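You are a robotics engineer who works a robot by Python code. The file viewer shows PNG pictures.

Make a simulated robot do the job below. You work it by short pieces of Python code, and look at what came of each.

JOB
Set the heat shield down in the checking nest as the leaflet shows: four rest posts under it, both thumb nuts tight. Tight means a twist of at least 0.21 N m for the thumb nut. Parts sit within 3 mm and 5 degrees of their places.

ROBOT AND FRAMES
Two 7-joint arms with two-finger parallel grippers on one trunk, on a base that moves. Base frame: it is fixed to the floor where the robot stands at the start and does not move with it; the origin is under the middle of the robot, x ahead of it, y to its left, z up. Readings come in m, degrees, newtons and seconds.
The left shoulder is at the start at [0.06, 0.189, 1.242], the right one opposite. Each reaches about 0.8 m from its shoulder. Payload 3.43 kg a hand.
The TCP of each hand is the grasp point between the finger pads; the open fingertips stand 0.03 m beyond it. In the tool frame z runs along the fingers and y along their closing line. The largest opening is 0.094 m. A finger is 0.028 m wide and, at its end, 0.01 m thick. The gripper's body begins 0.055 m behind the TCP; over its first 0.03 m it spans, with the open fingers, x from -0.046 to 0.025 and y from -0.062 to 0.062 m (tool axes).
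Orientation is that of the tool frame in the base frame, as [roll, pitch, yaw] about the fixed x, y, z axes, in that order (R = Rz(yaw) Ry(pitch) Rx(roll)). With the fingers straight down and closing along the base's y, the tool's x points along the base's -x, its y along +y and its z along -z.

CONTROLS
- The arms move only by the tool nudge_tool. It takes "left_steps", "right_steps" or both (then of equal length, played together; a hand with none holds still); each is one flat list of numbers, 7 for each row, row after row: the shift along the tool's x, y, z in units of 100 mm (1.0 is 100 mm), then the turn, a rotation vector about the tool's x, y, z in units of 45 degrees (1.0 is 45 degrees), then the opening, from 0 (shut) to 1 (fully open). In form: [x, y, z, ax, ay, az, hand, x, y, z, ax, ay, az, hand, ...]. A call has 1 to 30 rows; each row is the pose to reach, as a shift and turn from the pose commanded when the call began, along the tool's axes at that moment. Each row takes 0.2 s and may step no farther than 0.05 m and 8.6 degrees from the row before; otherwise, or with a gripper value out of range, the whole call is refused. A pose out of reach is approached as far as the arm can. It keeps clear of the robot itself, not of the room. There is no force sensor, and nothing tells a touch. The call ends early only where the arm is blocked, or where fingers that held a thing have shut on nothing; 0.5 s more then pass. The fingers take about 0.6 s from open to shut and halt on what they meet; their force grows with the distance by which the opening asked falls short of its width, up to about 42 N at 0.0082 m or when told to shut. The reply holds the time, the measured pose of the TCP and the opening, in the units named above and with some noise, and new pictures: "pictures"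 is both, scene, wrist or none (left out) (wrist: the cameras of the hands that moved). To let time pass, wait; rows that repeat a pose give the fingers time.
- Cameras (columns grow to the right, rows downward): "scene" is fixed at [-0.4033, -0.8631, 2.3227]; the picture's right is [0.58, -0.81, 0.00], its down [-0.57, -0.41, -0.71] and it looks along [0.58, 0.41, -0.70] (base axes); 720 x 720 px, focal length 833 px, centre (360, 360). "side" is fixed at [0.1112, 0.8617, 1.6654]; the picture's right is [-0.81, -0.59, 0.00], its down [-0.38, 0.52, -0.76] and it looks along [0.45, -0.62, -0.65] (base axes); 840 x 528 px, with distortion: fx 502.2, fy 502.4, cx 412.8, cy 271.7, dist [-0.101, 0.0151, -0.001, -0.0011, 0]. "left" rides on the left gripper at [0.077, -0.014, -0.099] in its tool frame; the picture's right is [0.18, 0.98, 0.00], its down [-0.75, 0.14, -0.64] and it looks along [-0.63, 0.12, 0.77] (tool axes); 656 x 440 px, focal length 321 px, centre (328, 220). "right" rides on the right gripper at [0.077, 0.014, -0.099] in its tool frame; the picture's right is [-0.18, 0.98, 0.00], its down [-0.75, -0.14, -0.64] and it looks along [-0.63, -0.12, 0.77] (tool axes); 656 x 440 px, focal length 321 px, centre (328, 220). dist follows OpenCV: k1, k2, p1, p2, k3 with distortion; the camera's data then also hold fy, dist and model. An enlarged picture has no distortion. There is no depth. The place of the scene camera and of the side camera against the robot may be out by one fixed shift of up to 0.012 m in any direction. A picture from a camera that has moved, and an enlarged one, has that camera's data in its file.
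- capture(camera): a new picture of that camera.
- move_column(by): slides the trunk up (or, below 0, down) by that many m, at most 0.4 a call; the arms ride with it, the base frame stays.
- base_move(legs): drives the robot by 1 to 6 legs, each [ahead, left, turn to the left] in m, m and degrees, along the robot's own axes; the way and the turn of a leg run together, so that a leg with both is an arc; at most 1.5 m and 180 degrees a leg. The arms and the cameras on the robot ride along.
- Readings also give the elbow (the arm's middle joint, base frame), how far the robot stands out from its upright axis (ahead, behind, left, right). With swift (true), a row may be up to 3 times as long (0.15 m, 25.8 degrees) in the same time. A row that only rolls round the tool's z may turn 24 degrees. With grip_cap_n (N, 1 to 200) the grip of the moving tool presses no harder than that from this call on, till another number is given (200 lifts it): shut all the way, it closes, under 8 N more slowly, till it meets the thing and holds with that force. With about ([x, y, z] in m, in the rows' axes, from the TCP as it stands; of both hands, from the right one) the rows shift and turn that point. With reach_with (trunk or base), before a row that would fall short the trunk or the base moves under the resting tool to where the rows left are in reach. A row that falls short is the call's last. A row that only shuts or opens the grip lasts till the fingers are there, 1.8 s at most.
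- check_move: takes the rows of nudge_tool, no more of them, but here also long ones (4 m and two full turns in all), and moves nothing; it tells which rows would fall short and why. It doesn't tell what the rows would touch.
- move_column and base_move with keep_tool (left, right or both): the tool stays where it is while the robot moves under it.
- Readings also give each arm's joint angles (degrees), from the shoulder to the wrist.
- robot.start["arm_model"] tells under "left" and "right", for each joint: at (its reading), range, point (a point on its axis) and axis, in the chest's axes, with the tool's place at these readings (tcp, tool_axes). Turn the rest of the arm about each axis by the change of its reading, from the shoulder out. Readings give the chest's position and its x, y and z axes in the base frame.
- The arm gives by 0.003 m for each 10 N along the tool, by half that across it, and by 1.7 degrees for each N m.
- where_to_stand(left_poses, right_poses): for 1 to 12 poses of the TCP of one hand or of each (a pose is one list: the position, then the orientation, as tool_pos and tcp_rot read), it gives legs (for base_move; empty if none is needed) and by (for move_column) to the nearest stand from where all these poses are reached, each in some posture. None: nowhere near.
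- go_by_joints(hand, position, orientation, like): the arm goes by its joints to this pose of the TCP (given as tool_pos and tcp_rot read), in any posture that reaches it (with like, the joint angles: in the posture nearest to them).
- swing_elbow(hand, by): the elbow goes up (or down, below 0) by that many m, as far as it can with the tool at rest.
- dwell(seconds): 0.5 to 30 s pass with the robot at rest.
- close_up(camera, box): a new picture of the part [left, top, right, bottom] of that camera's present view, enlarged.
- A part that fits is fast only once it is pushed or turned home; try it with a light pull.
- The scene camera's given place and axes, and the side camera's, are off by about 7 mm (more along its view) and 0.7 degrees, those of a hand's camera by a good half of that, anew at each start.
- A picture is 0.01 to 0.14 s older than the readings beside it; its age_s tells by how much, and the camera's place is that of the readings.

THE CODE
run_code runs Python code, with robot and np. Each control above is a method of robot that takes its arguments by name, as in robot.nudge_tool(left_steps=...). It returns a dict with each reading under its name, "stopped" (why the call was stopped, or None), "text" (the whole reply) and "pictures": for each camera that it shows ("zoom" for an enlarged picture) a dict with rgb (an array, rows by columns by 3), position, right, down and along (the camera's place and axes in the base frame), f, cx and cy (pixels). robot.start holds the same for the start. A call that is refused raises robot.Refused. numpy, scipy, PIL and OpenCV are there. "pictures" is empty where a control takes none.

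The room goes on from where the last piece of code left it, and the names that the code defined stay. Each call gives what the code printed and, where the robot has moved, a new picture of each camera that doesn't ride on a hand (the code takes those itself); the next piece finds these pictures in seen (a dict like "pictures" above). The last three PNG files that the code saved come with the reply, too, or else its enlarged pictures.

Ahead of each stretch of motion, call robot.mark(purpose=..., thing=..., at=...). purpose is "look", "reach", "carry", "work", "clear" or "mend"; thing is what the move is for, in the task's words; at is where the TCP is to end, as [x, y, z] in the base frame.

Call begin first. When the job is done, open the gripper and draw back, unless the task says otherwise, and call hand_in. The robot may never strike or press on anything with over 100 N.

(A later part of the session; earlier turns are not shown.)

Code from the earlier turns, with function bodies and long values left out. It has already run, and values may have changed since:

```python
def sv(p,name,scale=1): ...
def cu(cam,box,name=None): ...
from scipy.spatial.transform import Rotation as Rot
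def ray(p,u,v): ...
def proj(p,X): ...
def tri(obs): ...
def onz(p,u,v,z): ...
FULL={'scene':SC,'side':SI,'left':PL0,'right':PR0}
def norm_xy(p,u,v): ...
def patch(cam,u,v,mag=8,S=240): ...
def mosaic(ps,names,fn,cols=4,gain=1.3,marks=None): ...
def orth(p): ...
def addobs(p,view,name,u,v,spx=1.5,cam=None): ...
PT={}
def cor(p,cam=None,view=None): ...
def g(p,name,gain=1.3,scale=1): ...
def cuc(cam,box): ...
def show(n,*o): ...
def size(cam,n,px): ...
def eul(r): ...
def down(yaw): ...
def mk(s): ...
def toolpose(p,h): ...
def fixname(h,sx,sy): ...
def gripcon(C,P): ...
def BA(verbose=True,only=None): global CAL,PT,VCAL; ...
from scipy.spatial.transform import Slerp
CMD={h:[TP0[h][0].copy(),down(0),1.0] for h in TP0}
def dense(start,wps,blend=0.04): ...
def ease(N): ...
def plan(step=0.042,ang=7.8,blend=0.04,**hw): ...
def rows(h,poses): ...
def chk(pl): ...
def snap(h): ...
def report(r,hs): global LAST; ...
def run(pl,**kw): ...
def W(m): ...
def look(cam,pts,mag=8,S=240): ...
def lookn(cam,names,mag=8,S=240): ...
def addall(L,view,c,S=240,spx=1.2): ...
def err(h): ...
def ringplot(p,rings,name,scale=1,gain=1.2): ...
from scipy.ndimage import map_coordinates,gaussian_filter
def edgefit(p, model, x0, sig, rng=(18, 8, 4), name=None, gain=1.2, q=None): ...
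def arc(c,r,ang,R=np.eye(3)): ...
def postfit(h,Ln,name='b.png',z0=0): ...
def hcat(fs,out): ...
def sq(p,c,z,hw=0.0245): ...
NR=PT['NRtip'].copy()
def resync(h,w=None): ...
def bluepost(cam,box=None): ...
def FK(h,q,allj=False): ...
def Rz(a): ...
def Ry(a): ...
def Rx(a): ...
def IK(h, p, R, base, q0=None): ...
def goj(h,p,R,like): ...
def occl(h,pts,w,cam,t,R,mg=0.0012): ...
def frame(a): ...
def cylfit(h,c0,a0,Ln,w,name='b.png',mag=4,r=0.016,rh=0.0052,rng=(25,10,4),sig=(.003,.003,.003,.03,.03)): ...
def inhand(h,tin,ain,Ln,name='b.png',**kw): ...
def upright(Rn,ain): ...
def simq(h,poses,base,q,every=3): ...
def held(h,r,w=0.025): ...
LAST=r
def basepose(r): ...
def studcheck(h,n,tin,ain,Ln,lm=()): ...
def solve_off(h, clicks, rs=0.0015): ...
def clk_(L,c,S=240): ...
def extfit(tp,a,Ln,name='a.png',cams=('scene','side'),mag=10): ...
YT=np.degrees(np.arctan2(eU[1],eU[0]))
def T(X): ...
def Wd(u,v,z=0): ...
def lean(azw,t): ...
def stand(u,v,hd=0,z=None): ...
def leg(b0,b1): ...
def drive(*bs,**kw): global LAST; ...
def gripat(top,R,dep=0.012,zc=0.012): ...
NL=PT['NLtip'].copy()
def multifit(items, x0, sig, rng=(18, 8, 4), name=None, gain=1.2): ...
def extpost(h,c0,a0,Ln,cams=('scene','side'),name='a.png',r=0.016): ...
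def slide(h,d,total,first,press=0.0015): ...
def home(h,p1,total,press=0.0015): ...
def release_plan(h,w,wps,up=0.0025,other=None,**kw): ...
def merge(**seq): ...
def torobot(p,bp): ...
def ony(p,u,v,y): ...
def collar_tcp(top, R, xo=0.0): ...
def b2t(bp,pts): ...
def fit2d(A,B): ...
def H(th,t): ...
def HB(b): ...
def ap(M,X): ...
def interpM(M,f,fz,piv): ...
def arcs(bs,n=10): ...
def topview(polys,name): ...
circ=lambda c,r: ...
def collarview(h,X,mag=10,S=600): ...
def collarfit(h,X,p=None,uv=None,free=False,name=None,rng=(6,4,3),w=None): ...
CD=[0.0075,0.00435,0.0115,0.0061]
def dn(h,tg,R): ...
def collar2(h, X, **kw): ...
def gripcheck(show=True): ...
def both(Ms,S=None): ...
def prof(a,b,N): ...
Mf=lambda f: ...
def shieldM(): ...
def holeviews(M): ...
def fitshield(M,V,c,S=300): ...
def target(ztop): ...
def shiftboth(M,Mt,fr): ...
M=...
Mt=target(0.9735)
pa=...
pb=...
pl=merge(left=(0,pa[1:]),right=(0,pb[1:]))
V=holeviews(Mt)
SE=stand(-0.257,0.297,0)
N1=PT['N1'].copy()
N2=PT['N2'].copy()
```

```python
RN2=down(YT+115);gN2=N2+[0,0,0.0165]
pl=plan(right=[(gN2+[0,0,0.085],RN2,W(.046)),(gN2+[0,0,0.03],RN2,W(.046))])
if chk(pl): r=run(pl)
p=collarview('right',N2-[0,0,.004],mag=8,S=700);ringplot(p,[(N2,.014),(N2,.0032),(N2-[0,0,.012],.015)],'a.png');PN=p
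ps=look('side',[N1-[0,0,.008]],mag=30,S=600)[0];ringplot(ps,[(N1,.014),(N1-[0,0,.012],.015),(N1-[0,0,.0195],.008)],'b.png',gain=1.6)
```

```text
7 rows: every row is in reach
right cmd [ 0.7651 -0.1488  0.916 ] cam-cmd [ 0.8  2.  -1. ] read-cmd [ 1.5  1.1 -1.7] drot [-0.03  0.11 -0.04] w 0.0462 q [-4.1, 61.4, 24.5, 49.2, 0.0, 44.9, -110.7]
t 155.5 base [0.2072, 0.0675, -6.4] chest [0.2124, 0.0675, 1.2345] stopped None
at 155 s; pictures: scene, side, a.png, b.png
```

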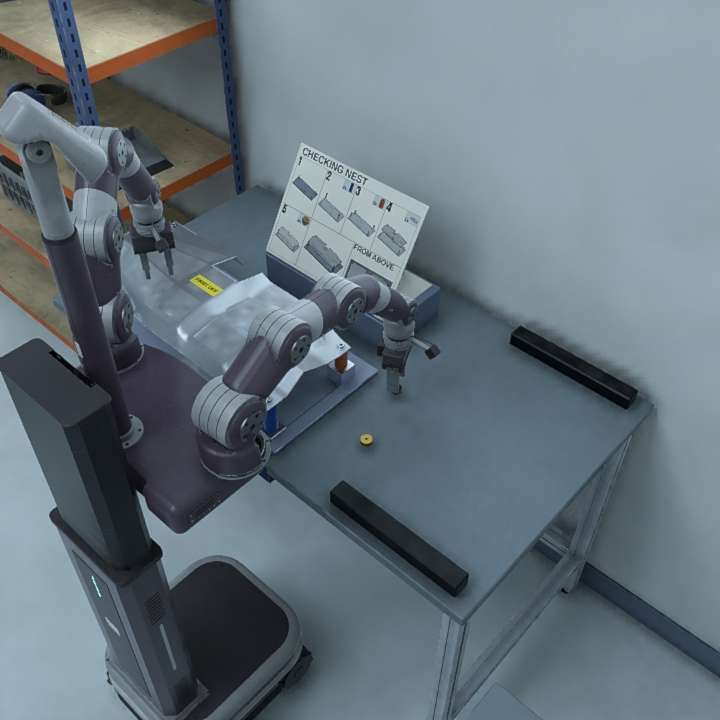

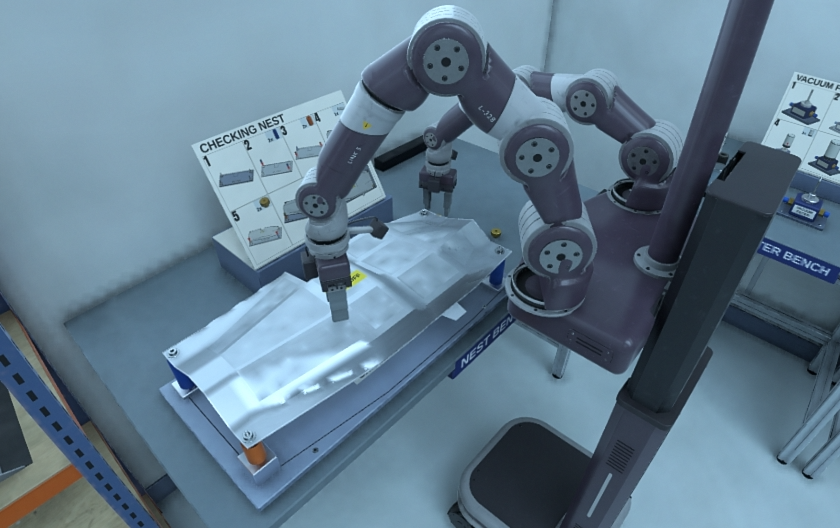

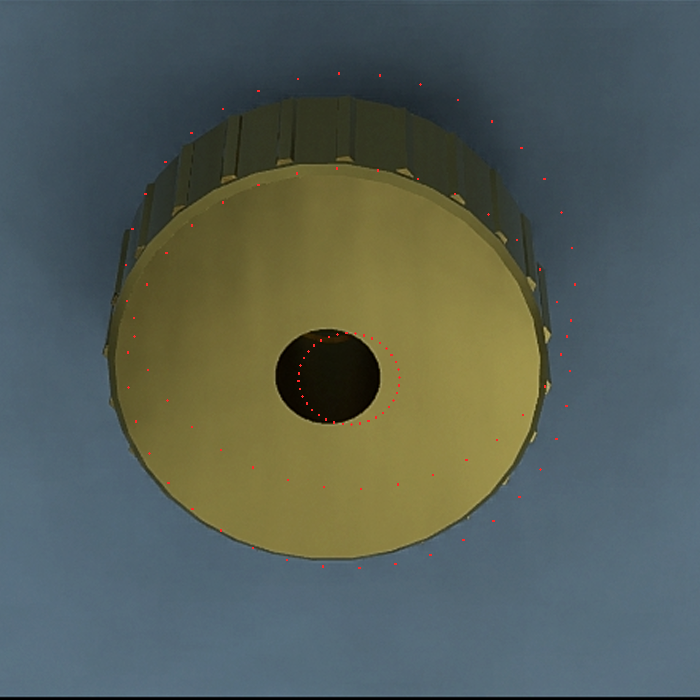

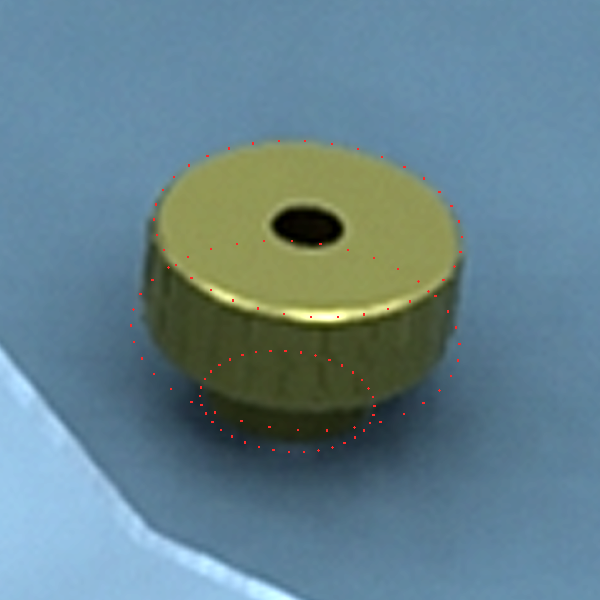

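```python
ND=[0.014,0.00333]
def nutfit(h,X,name=None,w=None,zs=0.003):
    from scipy.ndimage import label
    p=collarview(h,X,mag=7,S=600);q=cor(p);t,R=toolpose(FULL[h],h)
    im=gaussian_filter(p['rgb'][...,0].astype(float),2);ref=np.median(im[200:400,200:400]);lab,n=label(im<0.45*ref)
    for i in range(1,n+1):
        v,u=np.nonzero(lab==i)
        if 3500<len(u)<14000 and np.hypot(u.mean()-300,v.mean()-300)<90: X=onz(q,u.mean()+.5,v.mean()+.5,X[2])
    cl=q['position']-X;b0=np.degrees(np.arctan2(cl[1],cl[0]))
    def full(x):
        c=X+x[:3];parts=[arc(c-[0,0,.0006],ND[0],b0+np.arange(95,266,4)),arc(c,ND[1],np.arange(0,360,12)),arc(c-[0,0,.0006],ND[0],b0+np.arange(-60,61,5))]
        return np.vstack([a for a,b in parts]),np.vstack([b for a,b in parts])
    ok=~occl(h,full(np.zeros(3))[0],w or LAST[h+'_width'],q['position'],t,R,mg=0.0008)
    x,res=multifit([(p,lambda x:tuple(z[ok] for z in full(x)))],np.zeros(3),np.array([.01,.01,zs]),rng=(8,4,3),name=name or h+'_.png',gain=1.3)
    c=X+x;ci=R.T@(c-t);print(h,'nut',c,'in tool',np.round(ci*1000,2),'res',round(res,2));return c,ci
c,ci=nutfit('right',N2,'a.png',zs=0.0005)
def gripnut(h,ci):
    p0,R,_=CMD[h];d=R@(ci-[0,0,0.0165])
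    return run({h:[[p0+d*[fx,fx,fz],R,W(.042)] for fx,fz in((.6,.15),(1,.45),(1,.75),(1,.93),(1,1))]+[[p0+d,R,0]]},grip_cap_n=200)
r=gripnut('right',ci)
c,NINR=nutfit('right',c,'b.png',zs=0.0005)
```

```text
right nut [ 0.7664 -0.1477  0.8673] in tool [ 1.04 -0.31 47.7 ] res 0.51
right cmd [ 0.7657 -0.1497  0.8848] cam-cmd [1.6 1.4 0.8] read-cmd [ 0.4  0.1 -0.1] drot [-0.15  0.2  -0.07] w 0.0267 q [-4.1, 67.1, 23.4, 45.6, -0.1, 43.9, -110.7]
t 157.2 base [0.2072, 0.0675, -6.4] chest [0.2122, 0.0674, 1.2345] stopped None
right nut [ 0.7671 -0.1476  0.8697] in tool [-0.7  -0.09 15.85] res 0.26
at 157 s; pictures: scene, side, a.png, b.png
```

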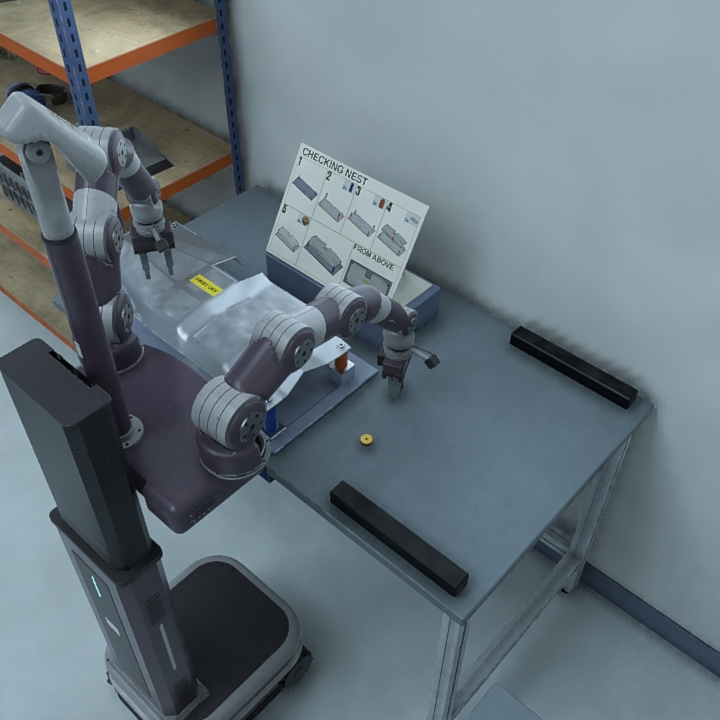

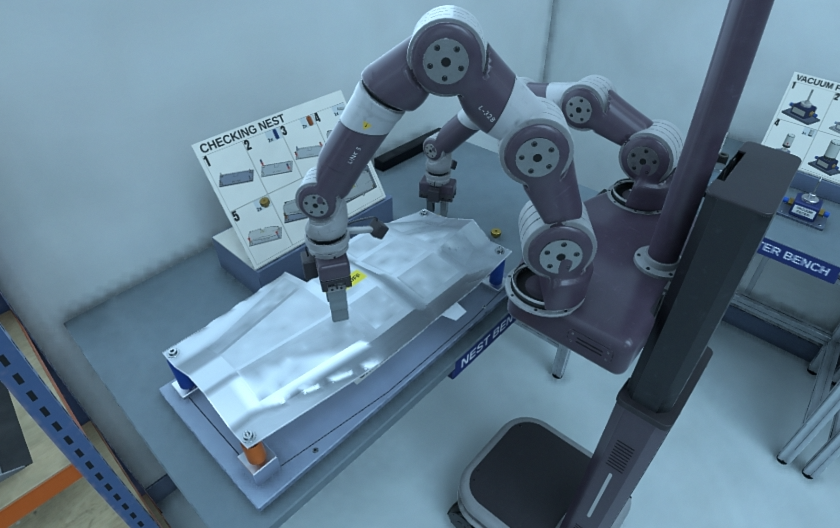

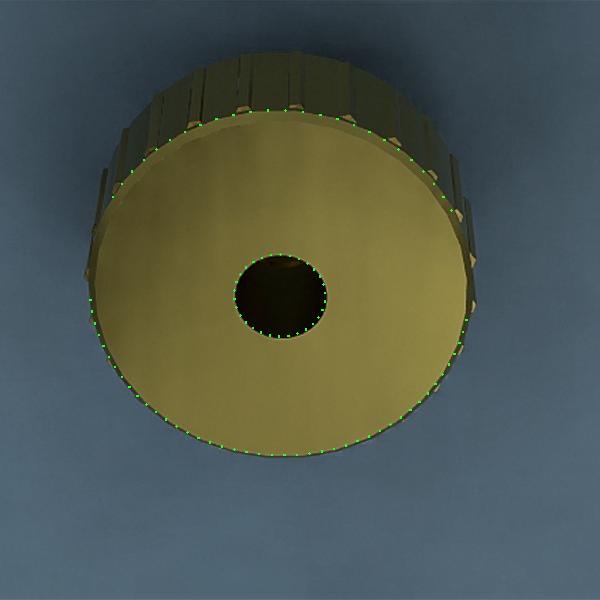

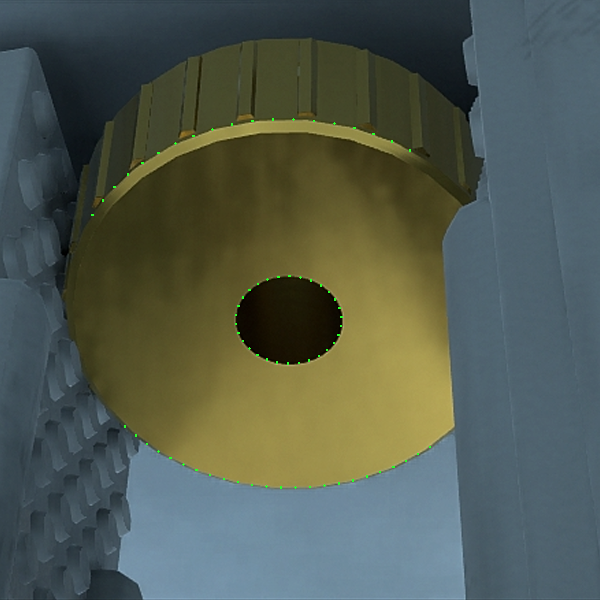

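```python
RN1=down(YT+55);gN1=N1+[0,0,0.0165];p0=CMD['right'][0]
robot.mark(purpose='reach',thing='thumb nut',at=[float(x) for x in gN1])
pb=plan(step=0.035,right=[(p0+[0,0,0.07],RN2,0),(Wd(0.16,-0.16,1.0),down(YT+90),0)])['right']
pa=plan(blend=0.07,left=[(Wd(0.14,0.27,1.075),RN1,W(.046)),(gN1+[0,0,0.15],RN1,W(.046)),(gN1+[0,0,0.03],RN1,W(.046))])['left']
pl=merge(right=(0,[[p0+[0,0,.003],RN2,0]]+pb),left=(1,pa));print(len(pa),len(pb),min(np.linalg.norm((a[0]-b[0])[:2]) for a,b in zip(pl['left'],pl['right'])))
if chk(pl): r=run(pl)
held('right',r,0.02)
c,ci=nutfit('left',N1,'a.png',zs=0.0005)
t,R=toolpose(FULL['right'],'right');nutfit('right',t+R@NINR,'b.png',zs=0.0005)
```

```text
20 14 0.25026451338105066
21 rows: every row is in reach
right cmd [ 0.5747 -0.4337  1.    ] cam-cmd [ 1.9 -0.5 -0.4] read-cmd [ 1.2 -1.1 -2.7] drot [0.18 0.1  0.11] w 0.0266 q [36.6, 34.3, 33.7, 72.9, 0.0, 39.1, -126.6]
left cmd [ 0.5926 -0.1841  0.916 ] cam-cmd [-2.2 -0.8 -1. ] read-cmd [-1.1  0.4 -2. ] drot [-0.01 -0.1   0.13] w 0.0464 q [-48.7, 69.1, 8.0, 59.4, 0.0, 43.2, 103.6]
t 162.5 base [0.2072, 0.0675, -6.4] chest [0.211, 0.0638, 1.2349] stopped None
left nut [ 0.593  -0.1849  0.8675] in tool [-1.63 -1.93 47.45] res 0.53
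right nut [ 0.5767 -0.4336  0.9838] in tool [-0.63 -0.06 15.76] res 0.25
at 162 s; pictures: scene, side, a.png, b.png
```

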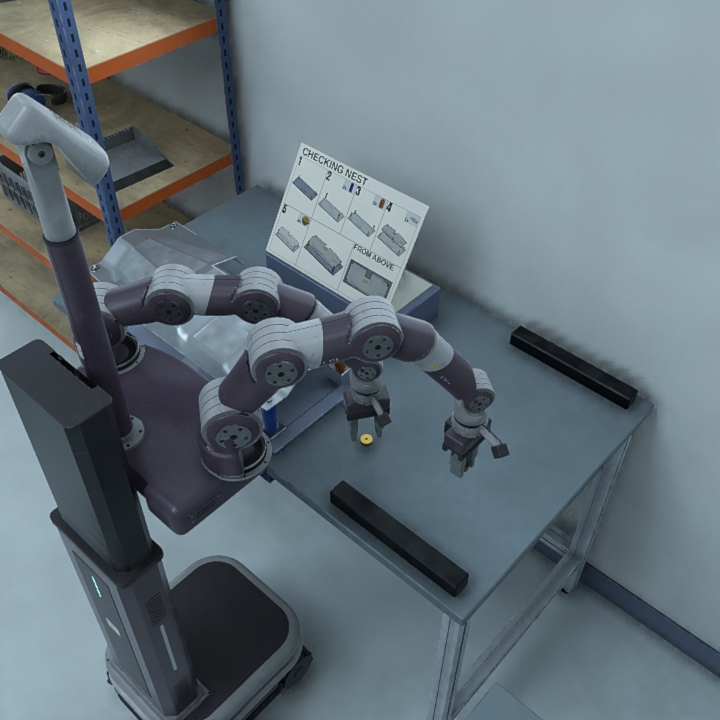

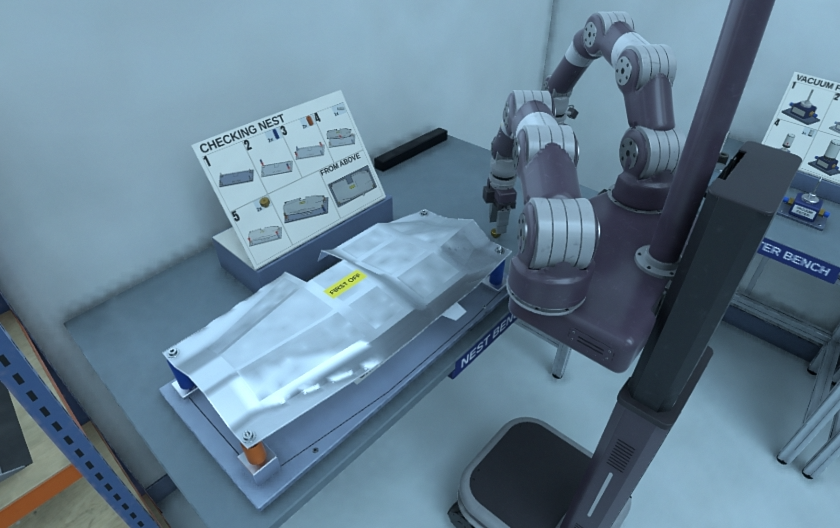

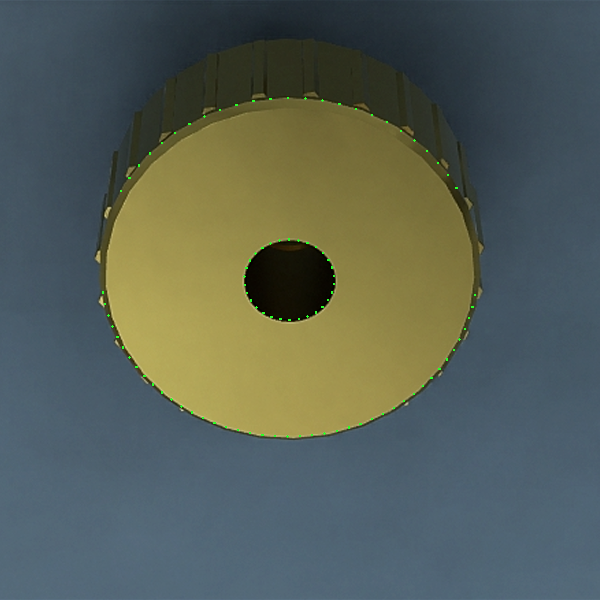

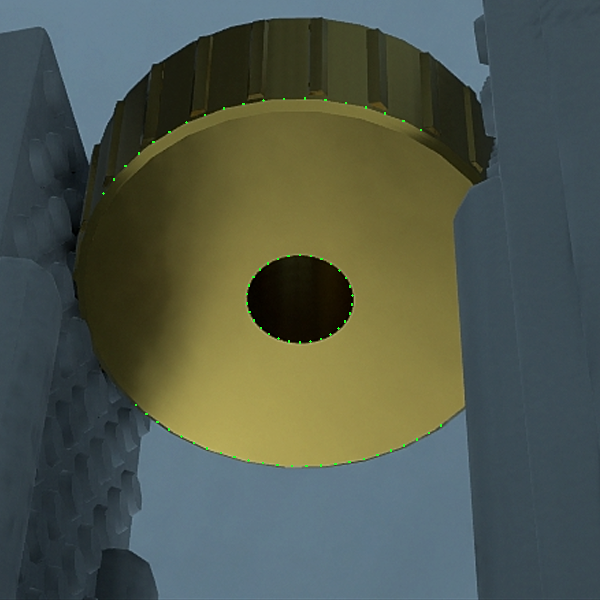

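```python
r=gripnut('left',ci);held('left',r,0.02)
c,NINL=nutfit('left',c,'a.png',zs=0.0005)
NIN={'left':NINL,'right':NINR};STUD={'left':NL,'right':NR};YAW={'left':YT+222.0,'right':YT+196.0}
def nut_tcp(h,gap): R=down(YAW[h]);return STUD[h]+[0,0,gap+0.0185]-R@NIN[h]
robot.mark(purpose='carry',thing='thumb nut',at=[float(x) for x in nut_tcp('left',0)])
p0=CMD['left'][0]
pa=plan(step=0.038,blend=0.07,left=[(p0+[0,0,0.16],down(YT+62),0),(Wd(0.14,0.27,1.075),down(YT+88),0),(Wd(0.14,0.62,1.078),down(YT+158),0),(Wd(0.06,0.89,1.07),down(YT+212),0),(nut_tcp('left',0.03),down(YAW['left']),0)])['left']
pb=plan(step=0.035,right=[(Wd(0.10,0.12,1.055),down(YT+155),0),(nut_tcp('right',0.03),down(YAW['right']),0)])['right']
pl=merge(left=(0,[[p0+[0,0,.003],RN1,0]]+pa),right=(len(pa)+1-len(pb),pb));print(len(pa),len(pb),min(np.linalg.norm((a[0]-b[0])[:2]) for a,b in zip(pl['left'],pl['right'])))
if len(pl['left'])>30:
    idx=np.linspace(0,len(pl['left'])-1,30)
    def res_(s):
        sl=Slerp(np.arange(len(s)),Rot.from_matrix([x[1] for x in s]))(idx).as_matrix();X=np.array([x[0] for x in s])
        return [[np.array([np.interp(i,np.arange(len(s)),X[:,j]) for j in range(3)]),R,0] for i,R in zip(idx,sl)]
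    p30={h:res_(s) for h,s in pl.items()}
    mx=max(np.degrees(Rot.from_matrix(a[1].T@b[1]).magnitude()) for s in p30.values() for a,b in zip(s[:-1],s[1:]));print(mx)
    if mx<8.55: pl=p30
if chk(pl): r=run(pl)
for h in NIN: 
    t,R=toolpose(FULL[h],h);nutfit(h,t+R@NIN[h],zs=0.0005)
SV={h:collarview(h,STUD[h]-[0,0,.006],mag=10,S=600) for h in NIN}
for h in NIN: ringplot(SV[h],[(STUD[h],.002),(np.r_[STUD[h][:2],.9732],.0075)],h+'_.png',gain=1.1)
hcat(['left_.png','right_.png'],'a.png')
sv(FULL['right'],'r_.png');sv(FULL['left'],'l_.png');hcat(['l_.png','r_.png'],'c.png')
```

```text
left cmd [ 0.5951 -0.1842  0.885 ] cam-cmd [ 0.8 -0.  -2.1] read-cmd [-1.   1.1 -2. ] drot [0.12 0.06 0.1 ] w 0.0267 q [-48.4, 74.5, 7.5, 55.0, 0.0, 42.8, 103.3]
t 164.5 base [0.2072, 0.0675, -6.4] chest [0.211, 0.0637, 1.2349] stopped None
left nut [ 0.5953 -0.1847  0.867 ] in tool [ 0.77  0.07 15.94] res 0.21
29 16 0.25040442819326664
30 rows: every row is in reach
left cmd [0.5763 0.6698 1.0464] cam-cmd [0.7 0.8 0.3] read-cmd [-0.1 -0.2 -0.6] drot [-0.05  0.32  0.11] w 0.0267 q [62.3, 49.7, 9.2, 69.5, -0.3, 51.5, 159.9]
right cmd [0.4891 0.0084 1.0464] cam-cmd [1.6 0.1 0.2] read-cmd [ 1.1 -1.2 -2.1] drot [-0.03 -0.11  0.04] w 0.0266 q [-35.6, -1.9, 47.6, 110.3, -0.1, 23.8, -160.3]
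t 171.7 base [0.2072, 0.0675, -6.4] chest [0.2123, 0.0685, 1.2387] stopped None
left nut [0.5778 0.6713 1.0314] in tool [ 1.18 -0.04 15.24] res 0.25
right nut [0.4901 0.0085 1.0309] in tool [-0.63 -0.05 15.7 ] res 0.24
at 172 s; pictures: scene, side, a.png, c.png
```

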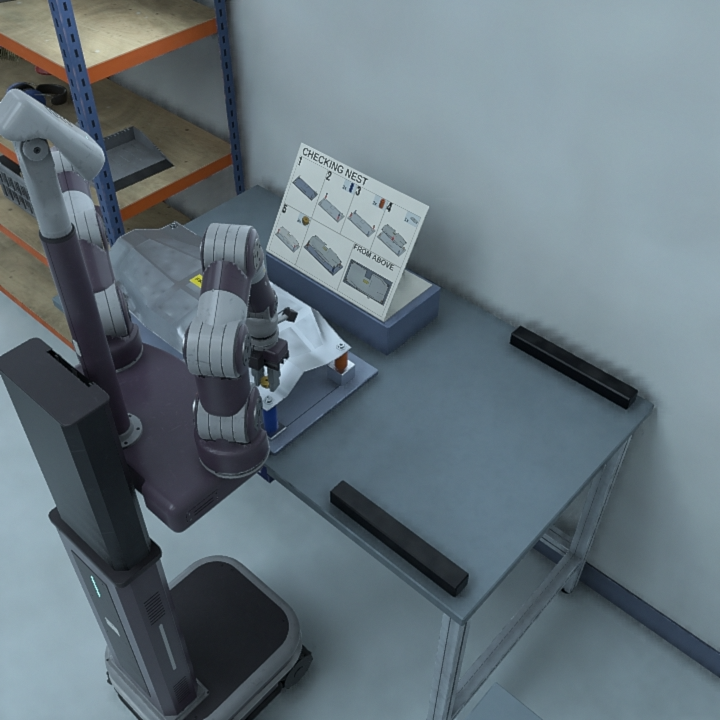

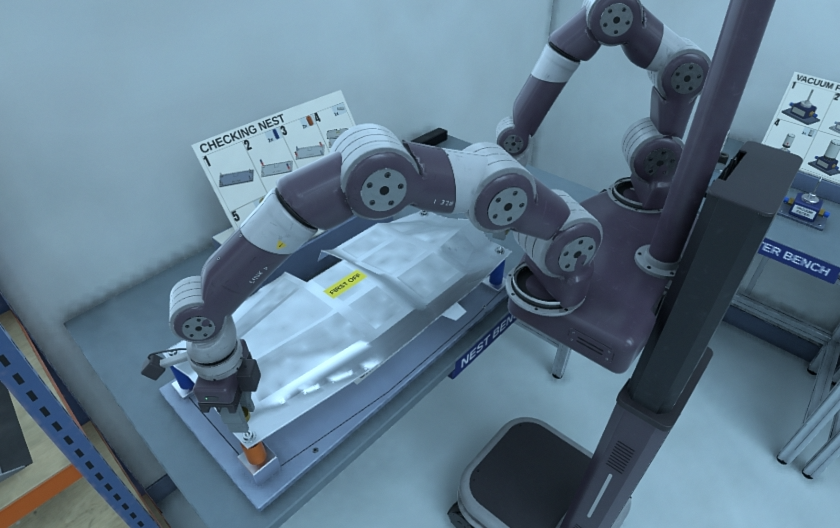

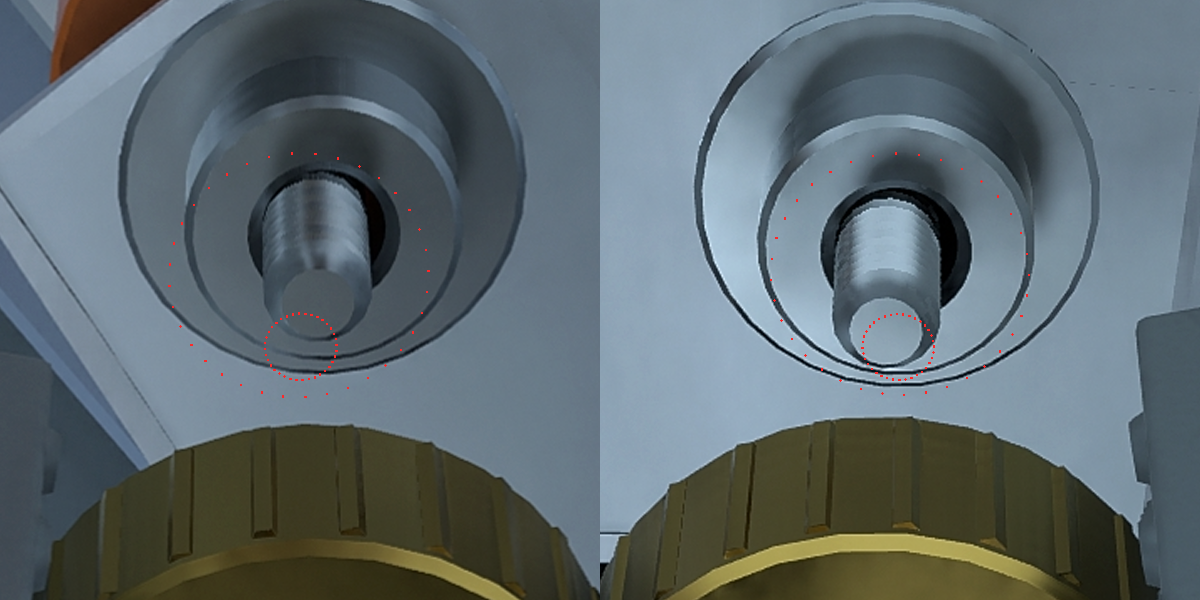

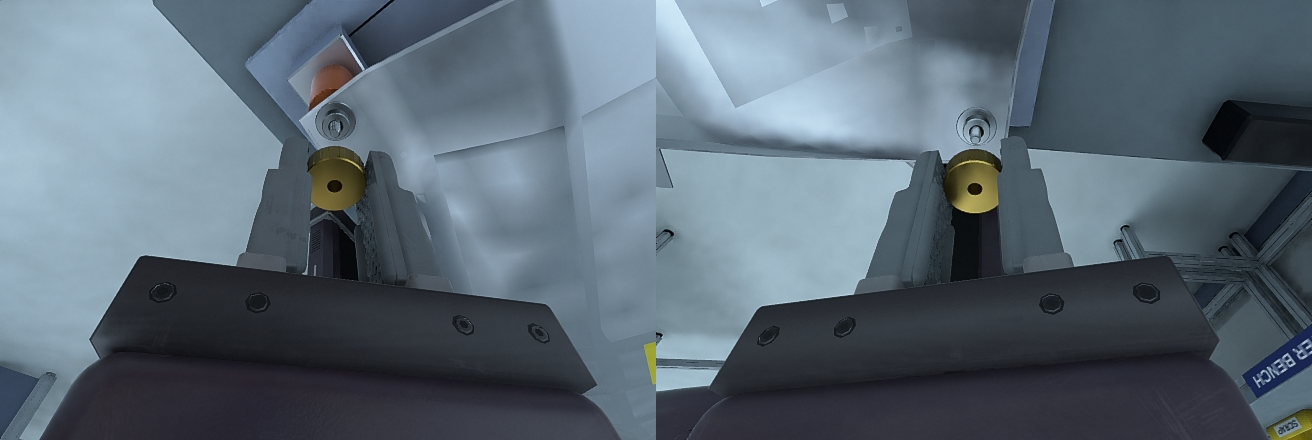

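```python
CC={};TIP={};pl={}
for h,uvc,uvt in(('left',(323.5,235),(317.5,303)),('right',(296,250),(286,331))):
    CC[h]=collarfit(h,np.r_[STUD[h][:2],.9732],SV[h],uvc)[0];zc=(CC[h][2]+0.9732)/2
    q=cor(SV[h]);CC[h]=onz(q,*proj(q,CC[h]),zc);TIP[h]=onz(q,*uvt,zc+0.0088);t,R=toolpose(FULL[h],h)
    nb=t+R@(NIN[h]+[0,0,.0185]);d=TIP[h]+[0,0,.003]-nb;print(h,'tip-collar',np.round((TIP[h]-CC[h])*1000,2),'move',np.round(d*1000,2))
    pl[h]=[[CMD[h][0]+d*[fx,fx,fz],CMD[h][1],0] for fx,fz in((.5,.12),(1,.38),(1,.68),(1,.9),(1,1))]
r=run(pl)
def underfit(h):
    # flange ring, the part that the nut leaves in view
    snap(h);t,R=toolpose(FULL[h],h);X=t+R@(NIN[h]+[0,0,.0185])-[0,0,.003]-(TIP[h]-CC[h])
    p=collarview(h,X+[0,0,.004],mag=9,S=600);q=cor(p);cl=q['position']-X;b0=np.degrees(np.arctan2(cl[1],cl[0]))
    def m(x):
        parts=[arc(X+x-[0,0,CD[3]],CD[2],b0+np.arange(-65,66,4)),arc(X+x-[0,0,CD[3]+.0005],CD[2]+.0005,b0+np.arange(-65,66,4))]
        return np.vstack([a for a,b in parts]),np.vstack([b for a,b in parts])
    ringplot(p,[(X-[0,0,CD[3]],CD[2]),(X,CD[0])],h+'_.png',gain=1.2);return p,X
UV={h:underfit(h) for h in NIN};hcat(['left_.png','right_.png'],'a.png')
fs=[]
for cam,h in(('side','left'),('scene','right'),('side','right')):
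    S_=STUD[h];p=look(cam,[S_+[0,0,.005]],mag=16 if h=='left' else 20,S=440)[0];ringplot(p,[(S_+[0,0,.0215],.014),(S_+[0,0,.0107],.0142)],f'{cam}{h}_.png',gain=1.4);fs.append(f'{cam}{h}_.png')
hcat(fs,'b.png')
```

```text
left [0.5798 0.6713 0.9734] in tool [ 3.04  1.34 73.24] dims [ 7.5   4.35 11.5   6.1 ] res 0.21
left tip-collar [-0.33  0.4   8.8 ] move [  2.     0.62 -27.12]
right [0.4903 0.0086 0.9739] in tool [-0.49 -0.15 72.74] dims [ 7.5   4.35 11.5   6.1 ] res 0.18
right tip-collar [-0.58  0.46  8.8 ] move [ -0.48   0.54 -26.95]
left cmd [0.5783 0.6705 1.0193] cam-cmd [1.1 1.2 0. ] read-cmd [ 0.1  0.7 -0.1] drot [-0.04  0.16  0.24] w 0.0267 q [62.1, 52.8, 10.1, 68.1, -0.3, 49.0, 160.1]
right cmd [0.4886 0.009  1.0195] cam-cmd [ 1.9  1.  -1. ] read-cmd [ 1.1 -0.2 -3.2] drot [-0.07 -0.03 -0.1 ] w 0.0266 q [-35.9, 2.2, 50.2, 108.2, -0.2, 19.3, -159.8]
t 173.1 base [0.2072, 0.0675, -6.4] chest [0.2124, 0.0687, 1.2387] stopped None
at 173 s; pictures: scene, side, a.png, b.png
```

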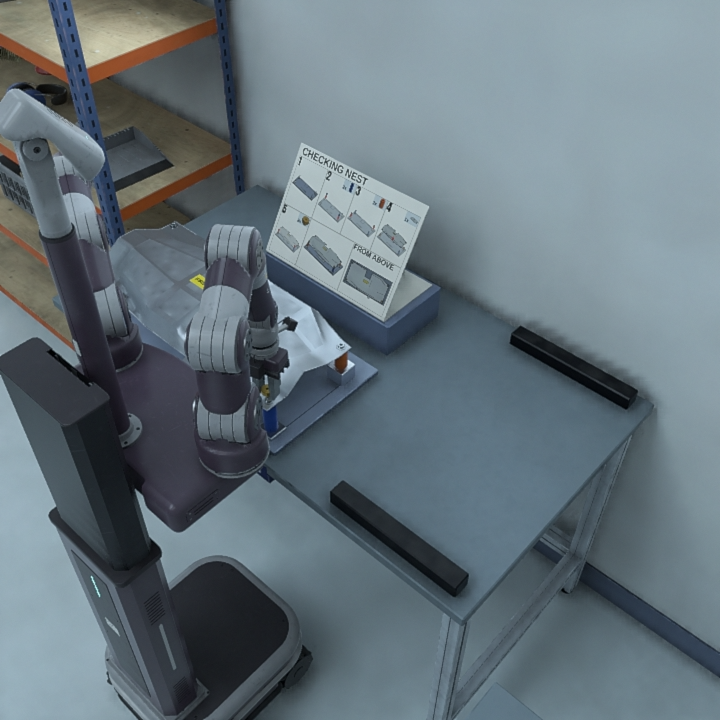

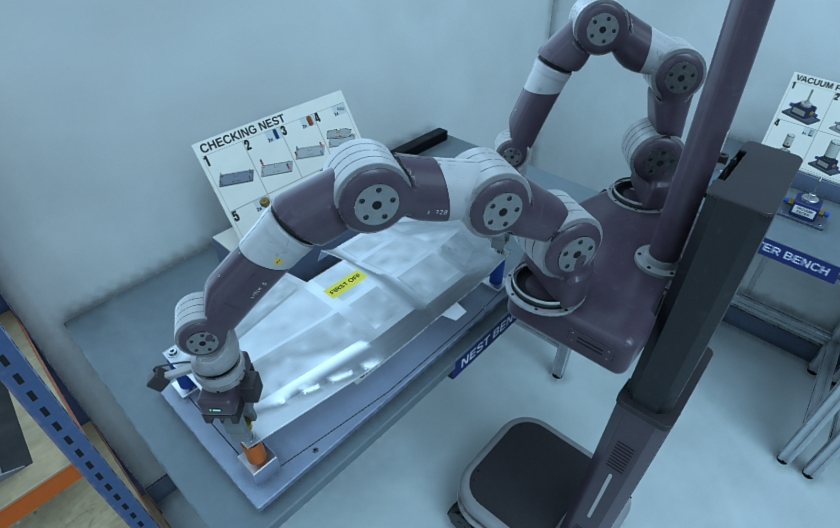

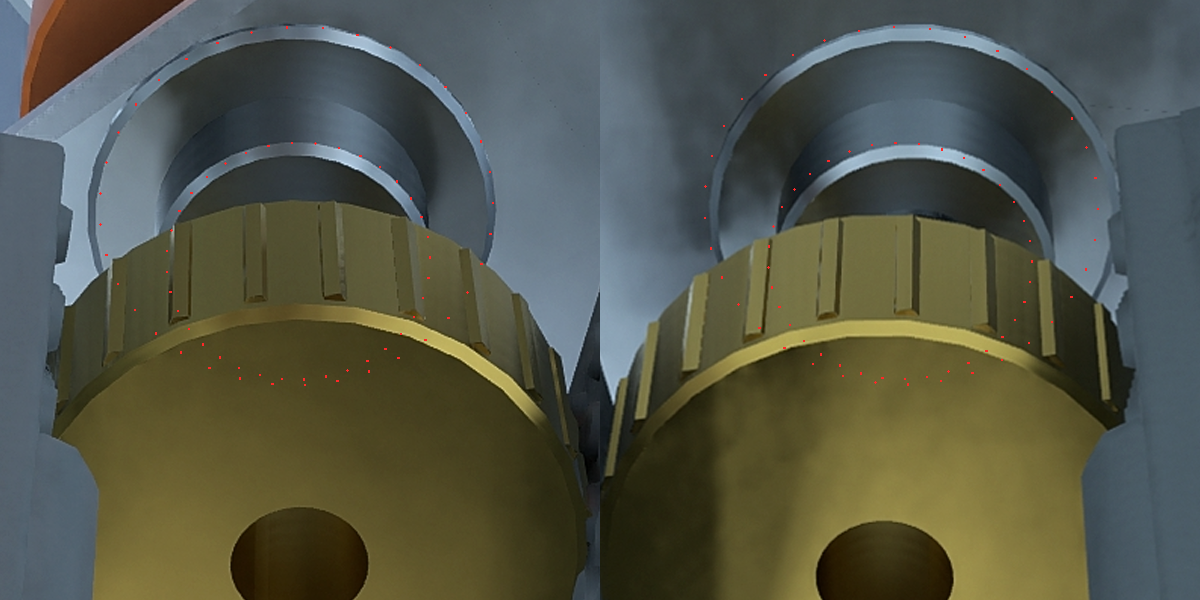

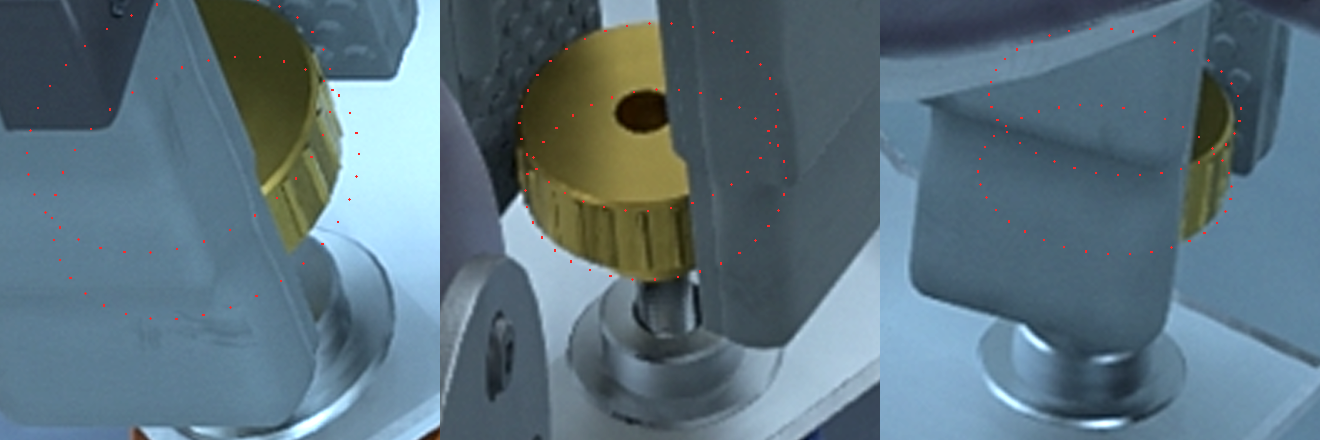

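```python
COFF={h:(CC[h]-TIP[h]) for h in NIN}
def nutjoint(h,gap0,cams,x0=None,name='a.png',rng=(16,8,4,3),ring2=True):
    snap(h);t,R=toolpose(FULL[h],h);cN,ci=nutfit(h,t+R@NIN[h],zs=0.0003);S_=STUD[h];top0=S_+[0,0,gap0+.0185]
    qh=cor(FULL[h]);rayd=(cN-qh['position']);rayd/=np.linalg.norm(rayd)
    x0=np.zeros(4) if x0 is None else np.r_[x0,0]
    # x[:3]: true nut top minus top0 ; x[3]: nut's slide along the hand camera's ray
    def col(x): return S_+COFF[h]-(top0+x[:3])+(cN+rayd*x[3])
    X=col(x0);p=collarview(h,X+[0,0,.003],mag=7,S=440);cl=qh['position']-X;b0=np.degrees(np.arctan2(cl[1],cl[0]))
    def mh(x):
        parts=[arc(col(x)-[0,0,CD[3]],CD[2],b0+np.arange(-50,51,3))]+([arc(col(x),CD[0],b0+np.arange(-40,41,5))] if ring2 else [])
        return np.vstack([a for a,b in parts]),np.vstack([b for a,b in parts])
    items=[(p,mh)]
    for cn in cams:
        q=cor(snap(cn));pp=look(cn,[top0-[0,0,.008]],mag=8500*((top0-q['position'])@q['along'])/q['f'],S=440)[0];pp['chroma']=1
        cl=q['position']-top0;b1=np.degrees(np.arctan2(cl[1],cl[0]))
        def full(x,b1=b1):
            c=top0+x[:3];parts=[arc(c-[0,0,.0005],.0139,b1+np.arange(95,266,5)),arc(c-[0,0,.0108],.01405,b1+np.r_[np.arange(-85,-30,5),np.arange(30,86,5)]),arc(c,.0033,np.arange(0,360,20))]
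            for s in(1,-1):
                b=arc(c,.0142,np.array([b1+s*89]))[0][0];zz=np.linspace(0.002,0.009,6);parts.append((b-zz[:,None]*[0,0,1],np.tile([0,0,1.],(6,1))))
            return np.vstack([a for a,b in parts]),np.vstack([b for a,b in parts])
        ok=~occl(h,full(x0)[0],LAST[h+'_width'],q['position'],t+(top0+x0[:3]-cN),R)
        if ok.sum()>4: items.append((pp,lambda x,full=full,ok=ok:tuple(z[ok] for z in full(x))))
    x,res=multifit(items,x0,np.array([.004,.004,.003,.0008]),rng=rng,name=name,gain=1.3);print(h,'nut minus stud mm',np.round(x[:2]*1000,2),'gap',round((gap0+x[2])*1000,2),'ray',round(x[3]*1000,2),'res',round(res,2));return x[:3]+[0,0,gap0]
oL=nutjoint('left',.003,['side'],[.0014,.0006,.0015],'a.png',rng=(6,4,3));oR=nutjoint('right',.003,['scene','side'],[0,.0008,0],'b.png',rng=(6,4,3))
```

```text
left nut [0.5802 0.6722 1.0038] in tool [ 1.04  0.   15.46] res 0.24
left nut minus stud mm [1.18 0.79] gap 4.13 ray -0.28 res 0.25
right nut [0.4899 0.0099 1.0027] in tool [-0.66 -0.05 15.73] res 0.23
right nut minus stud mm [0.73 0.72] gap 2.99 ray -4.3 res 0.72
at 173 s; pictures: a.png, right_.png, b.png
```

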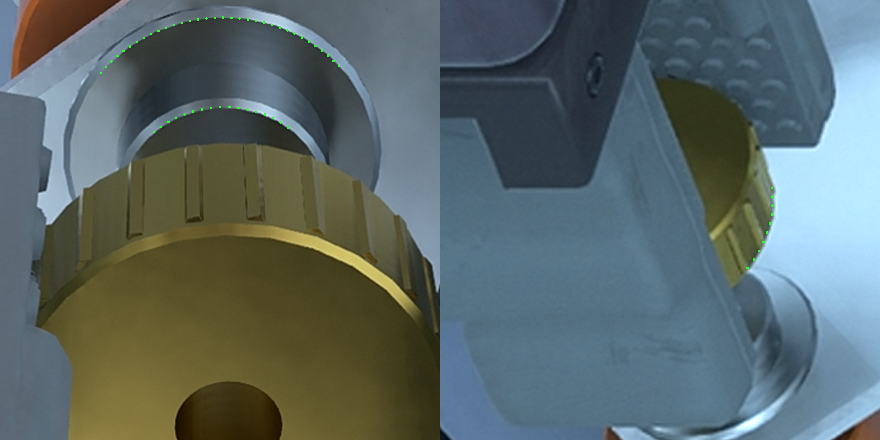

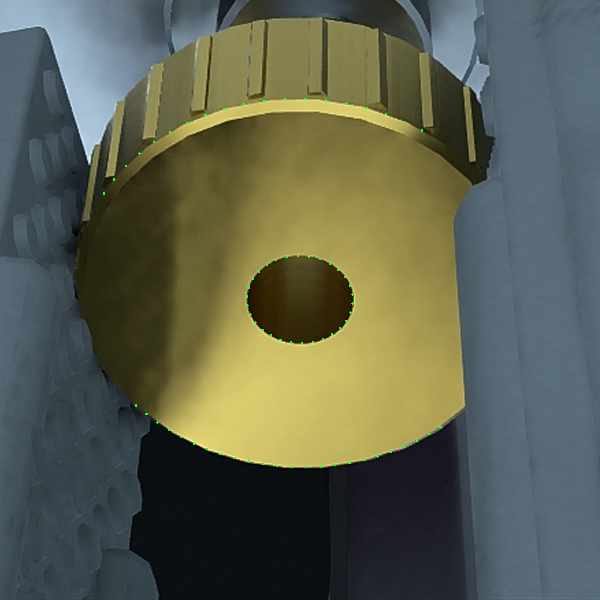

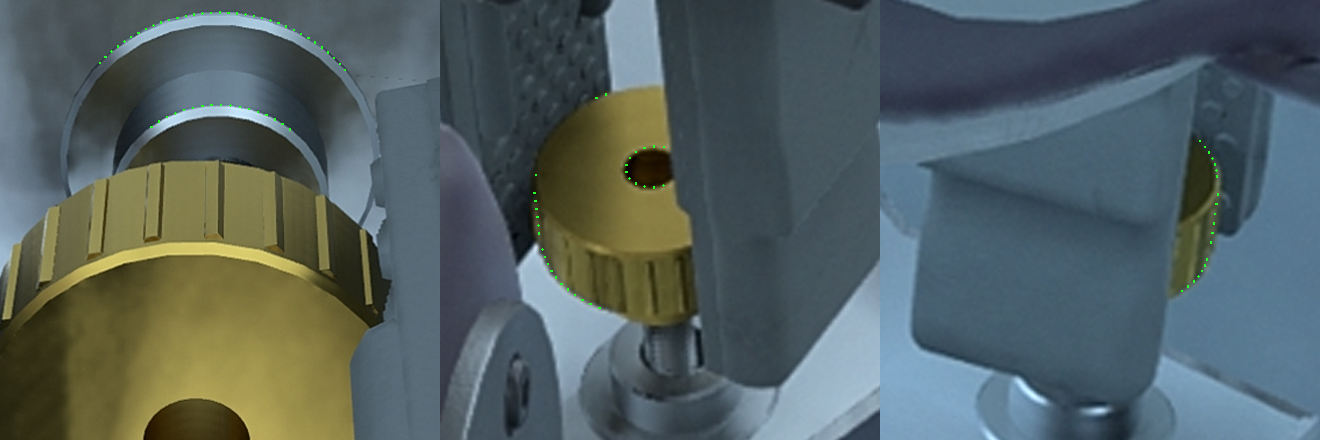

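```python
oR=np.array([.0007,.00085,.003]);pl={};EB={h:err(h) for h in NIN}
for h,o in(('left',oL),('right',oR)):
    d=-o-[0,0,.003];pl[h]=[[CMD[h][0]+d*[1,1,fz],CMD[h][1],0] for fz in(.12,.35,.6,.82,1)]
r=run(pl)
def extview(gaps,name='b.png'):
    fs=[]
    for cam,h in(('side','left'),('scene','right'),('side','right')):
        S_=STUD[h];p=look(cam,[S_+[0,0,.003]],mag=14 if h=='left' else 20,S=440)[0];ringplot(p,[(S_+[0,0,.018+gaps[h]],.014),(S_+[0,0,.0077+gaps[h]],.0141)],f'{cam}{h}_.png',gain=1.4);fs.append(f'{cam}{h}_.png')
    hcat(fs,name)
def handview(gaps,name='a.png'):
    out={}
    for h in NIN:
        t,R=toolpose(snap(h),h);X=t+R@(NIN[h]+[0,0,.0185])-[0,0,gaps[h]]+COFF[h]
        p=patch(h,*proj(cor(FULL[h]),t+R@[0,0,.031]),mag=7,S=640);out[h]=p;ringplot(p,[(X-[0,0,CD[3]],CD[2]),(t+R@NIN[h],.0033)],h+'_.png',gain=1.3)
    hcat(['left_.png','right_.png'],name);return out
NIN['left']=np.array([.00095,0,.0156]);gaps={'left':-.002,'right':-.002};handview(gaps);extview(gaps)
```

```text
left cmd [0.5771 0.6697 1.0121] cam-cmd [ 1.3  0.2 -0.1] read-cmd [ 1.5 -0.4 -1.4] drot [-0.02  0.41  0.14] w 0.0267 q [62.1, 53.1, 10.6, 68.3, -0.3, 48.0, 160.0]
right cmd [0.4879 0.0081 1.0135] cam-cmd [-0.2  0.8  0.2] read-cmd [-0.1 -0.4 -1.8] drot [-0.09  0.07 -0.03] w 0.0266 q [-35.8, 2.8, 50.9, 108.1, -0.2, 18.2, -159.9]
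t 174.2 base [0.2072, 0.0675, -6.4] chest [0.2125, 0.0688, 1.2387] stopped None
at 174 s; pictures: scene, side, a.png, b.png
```

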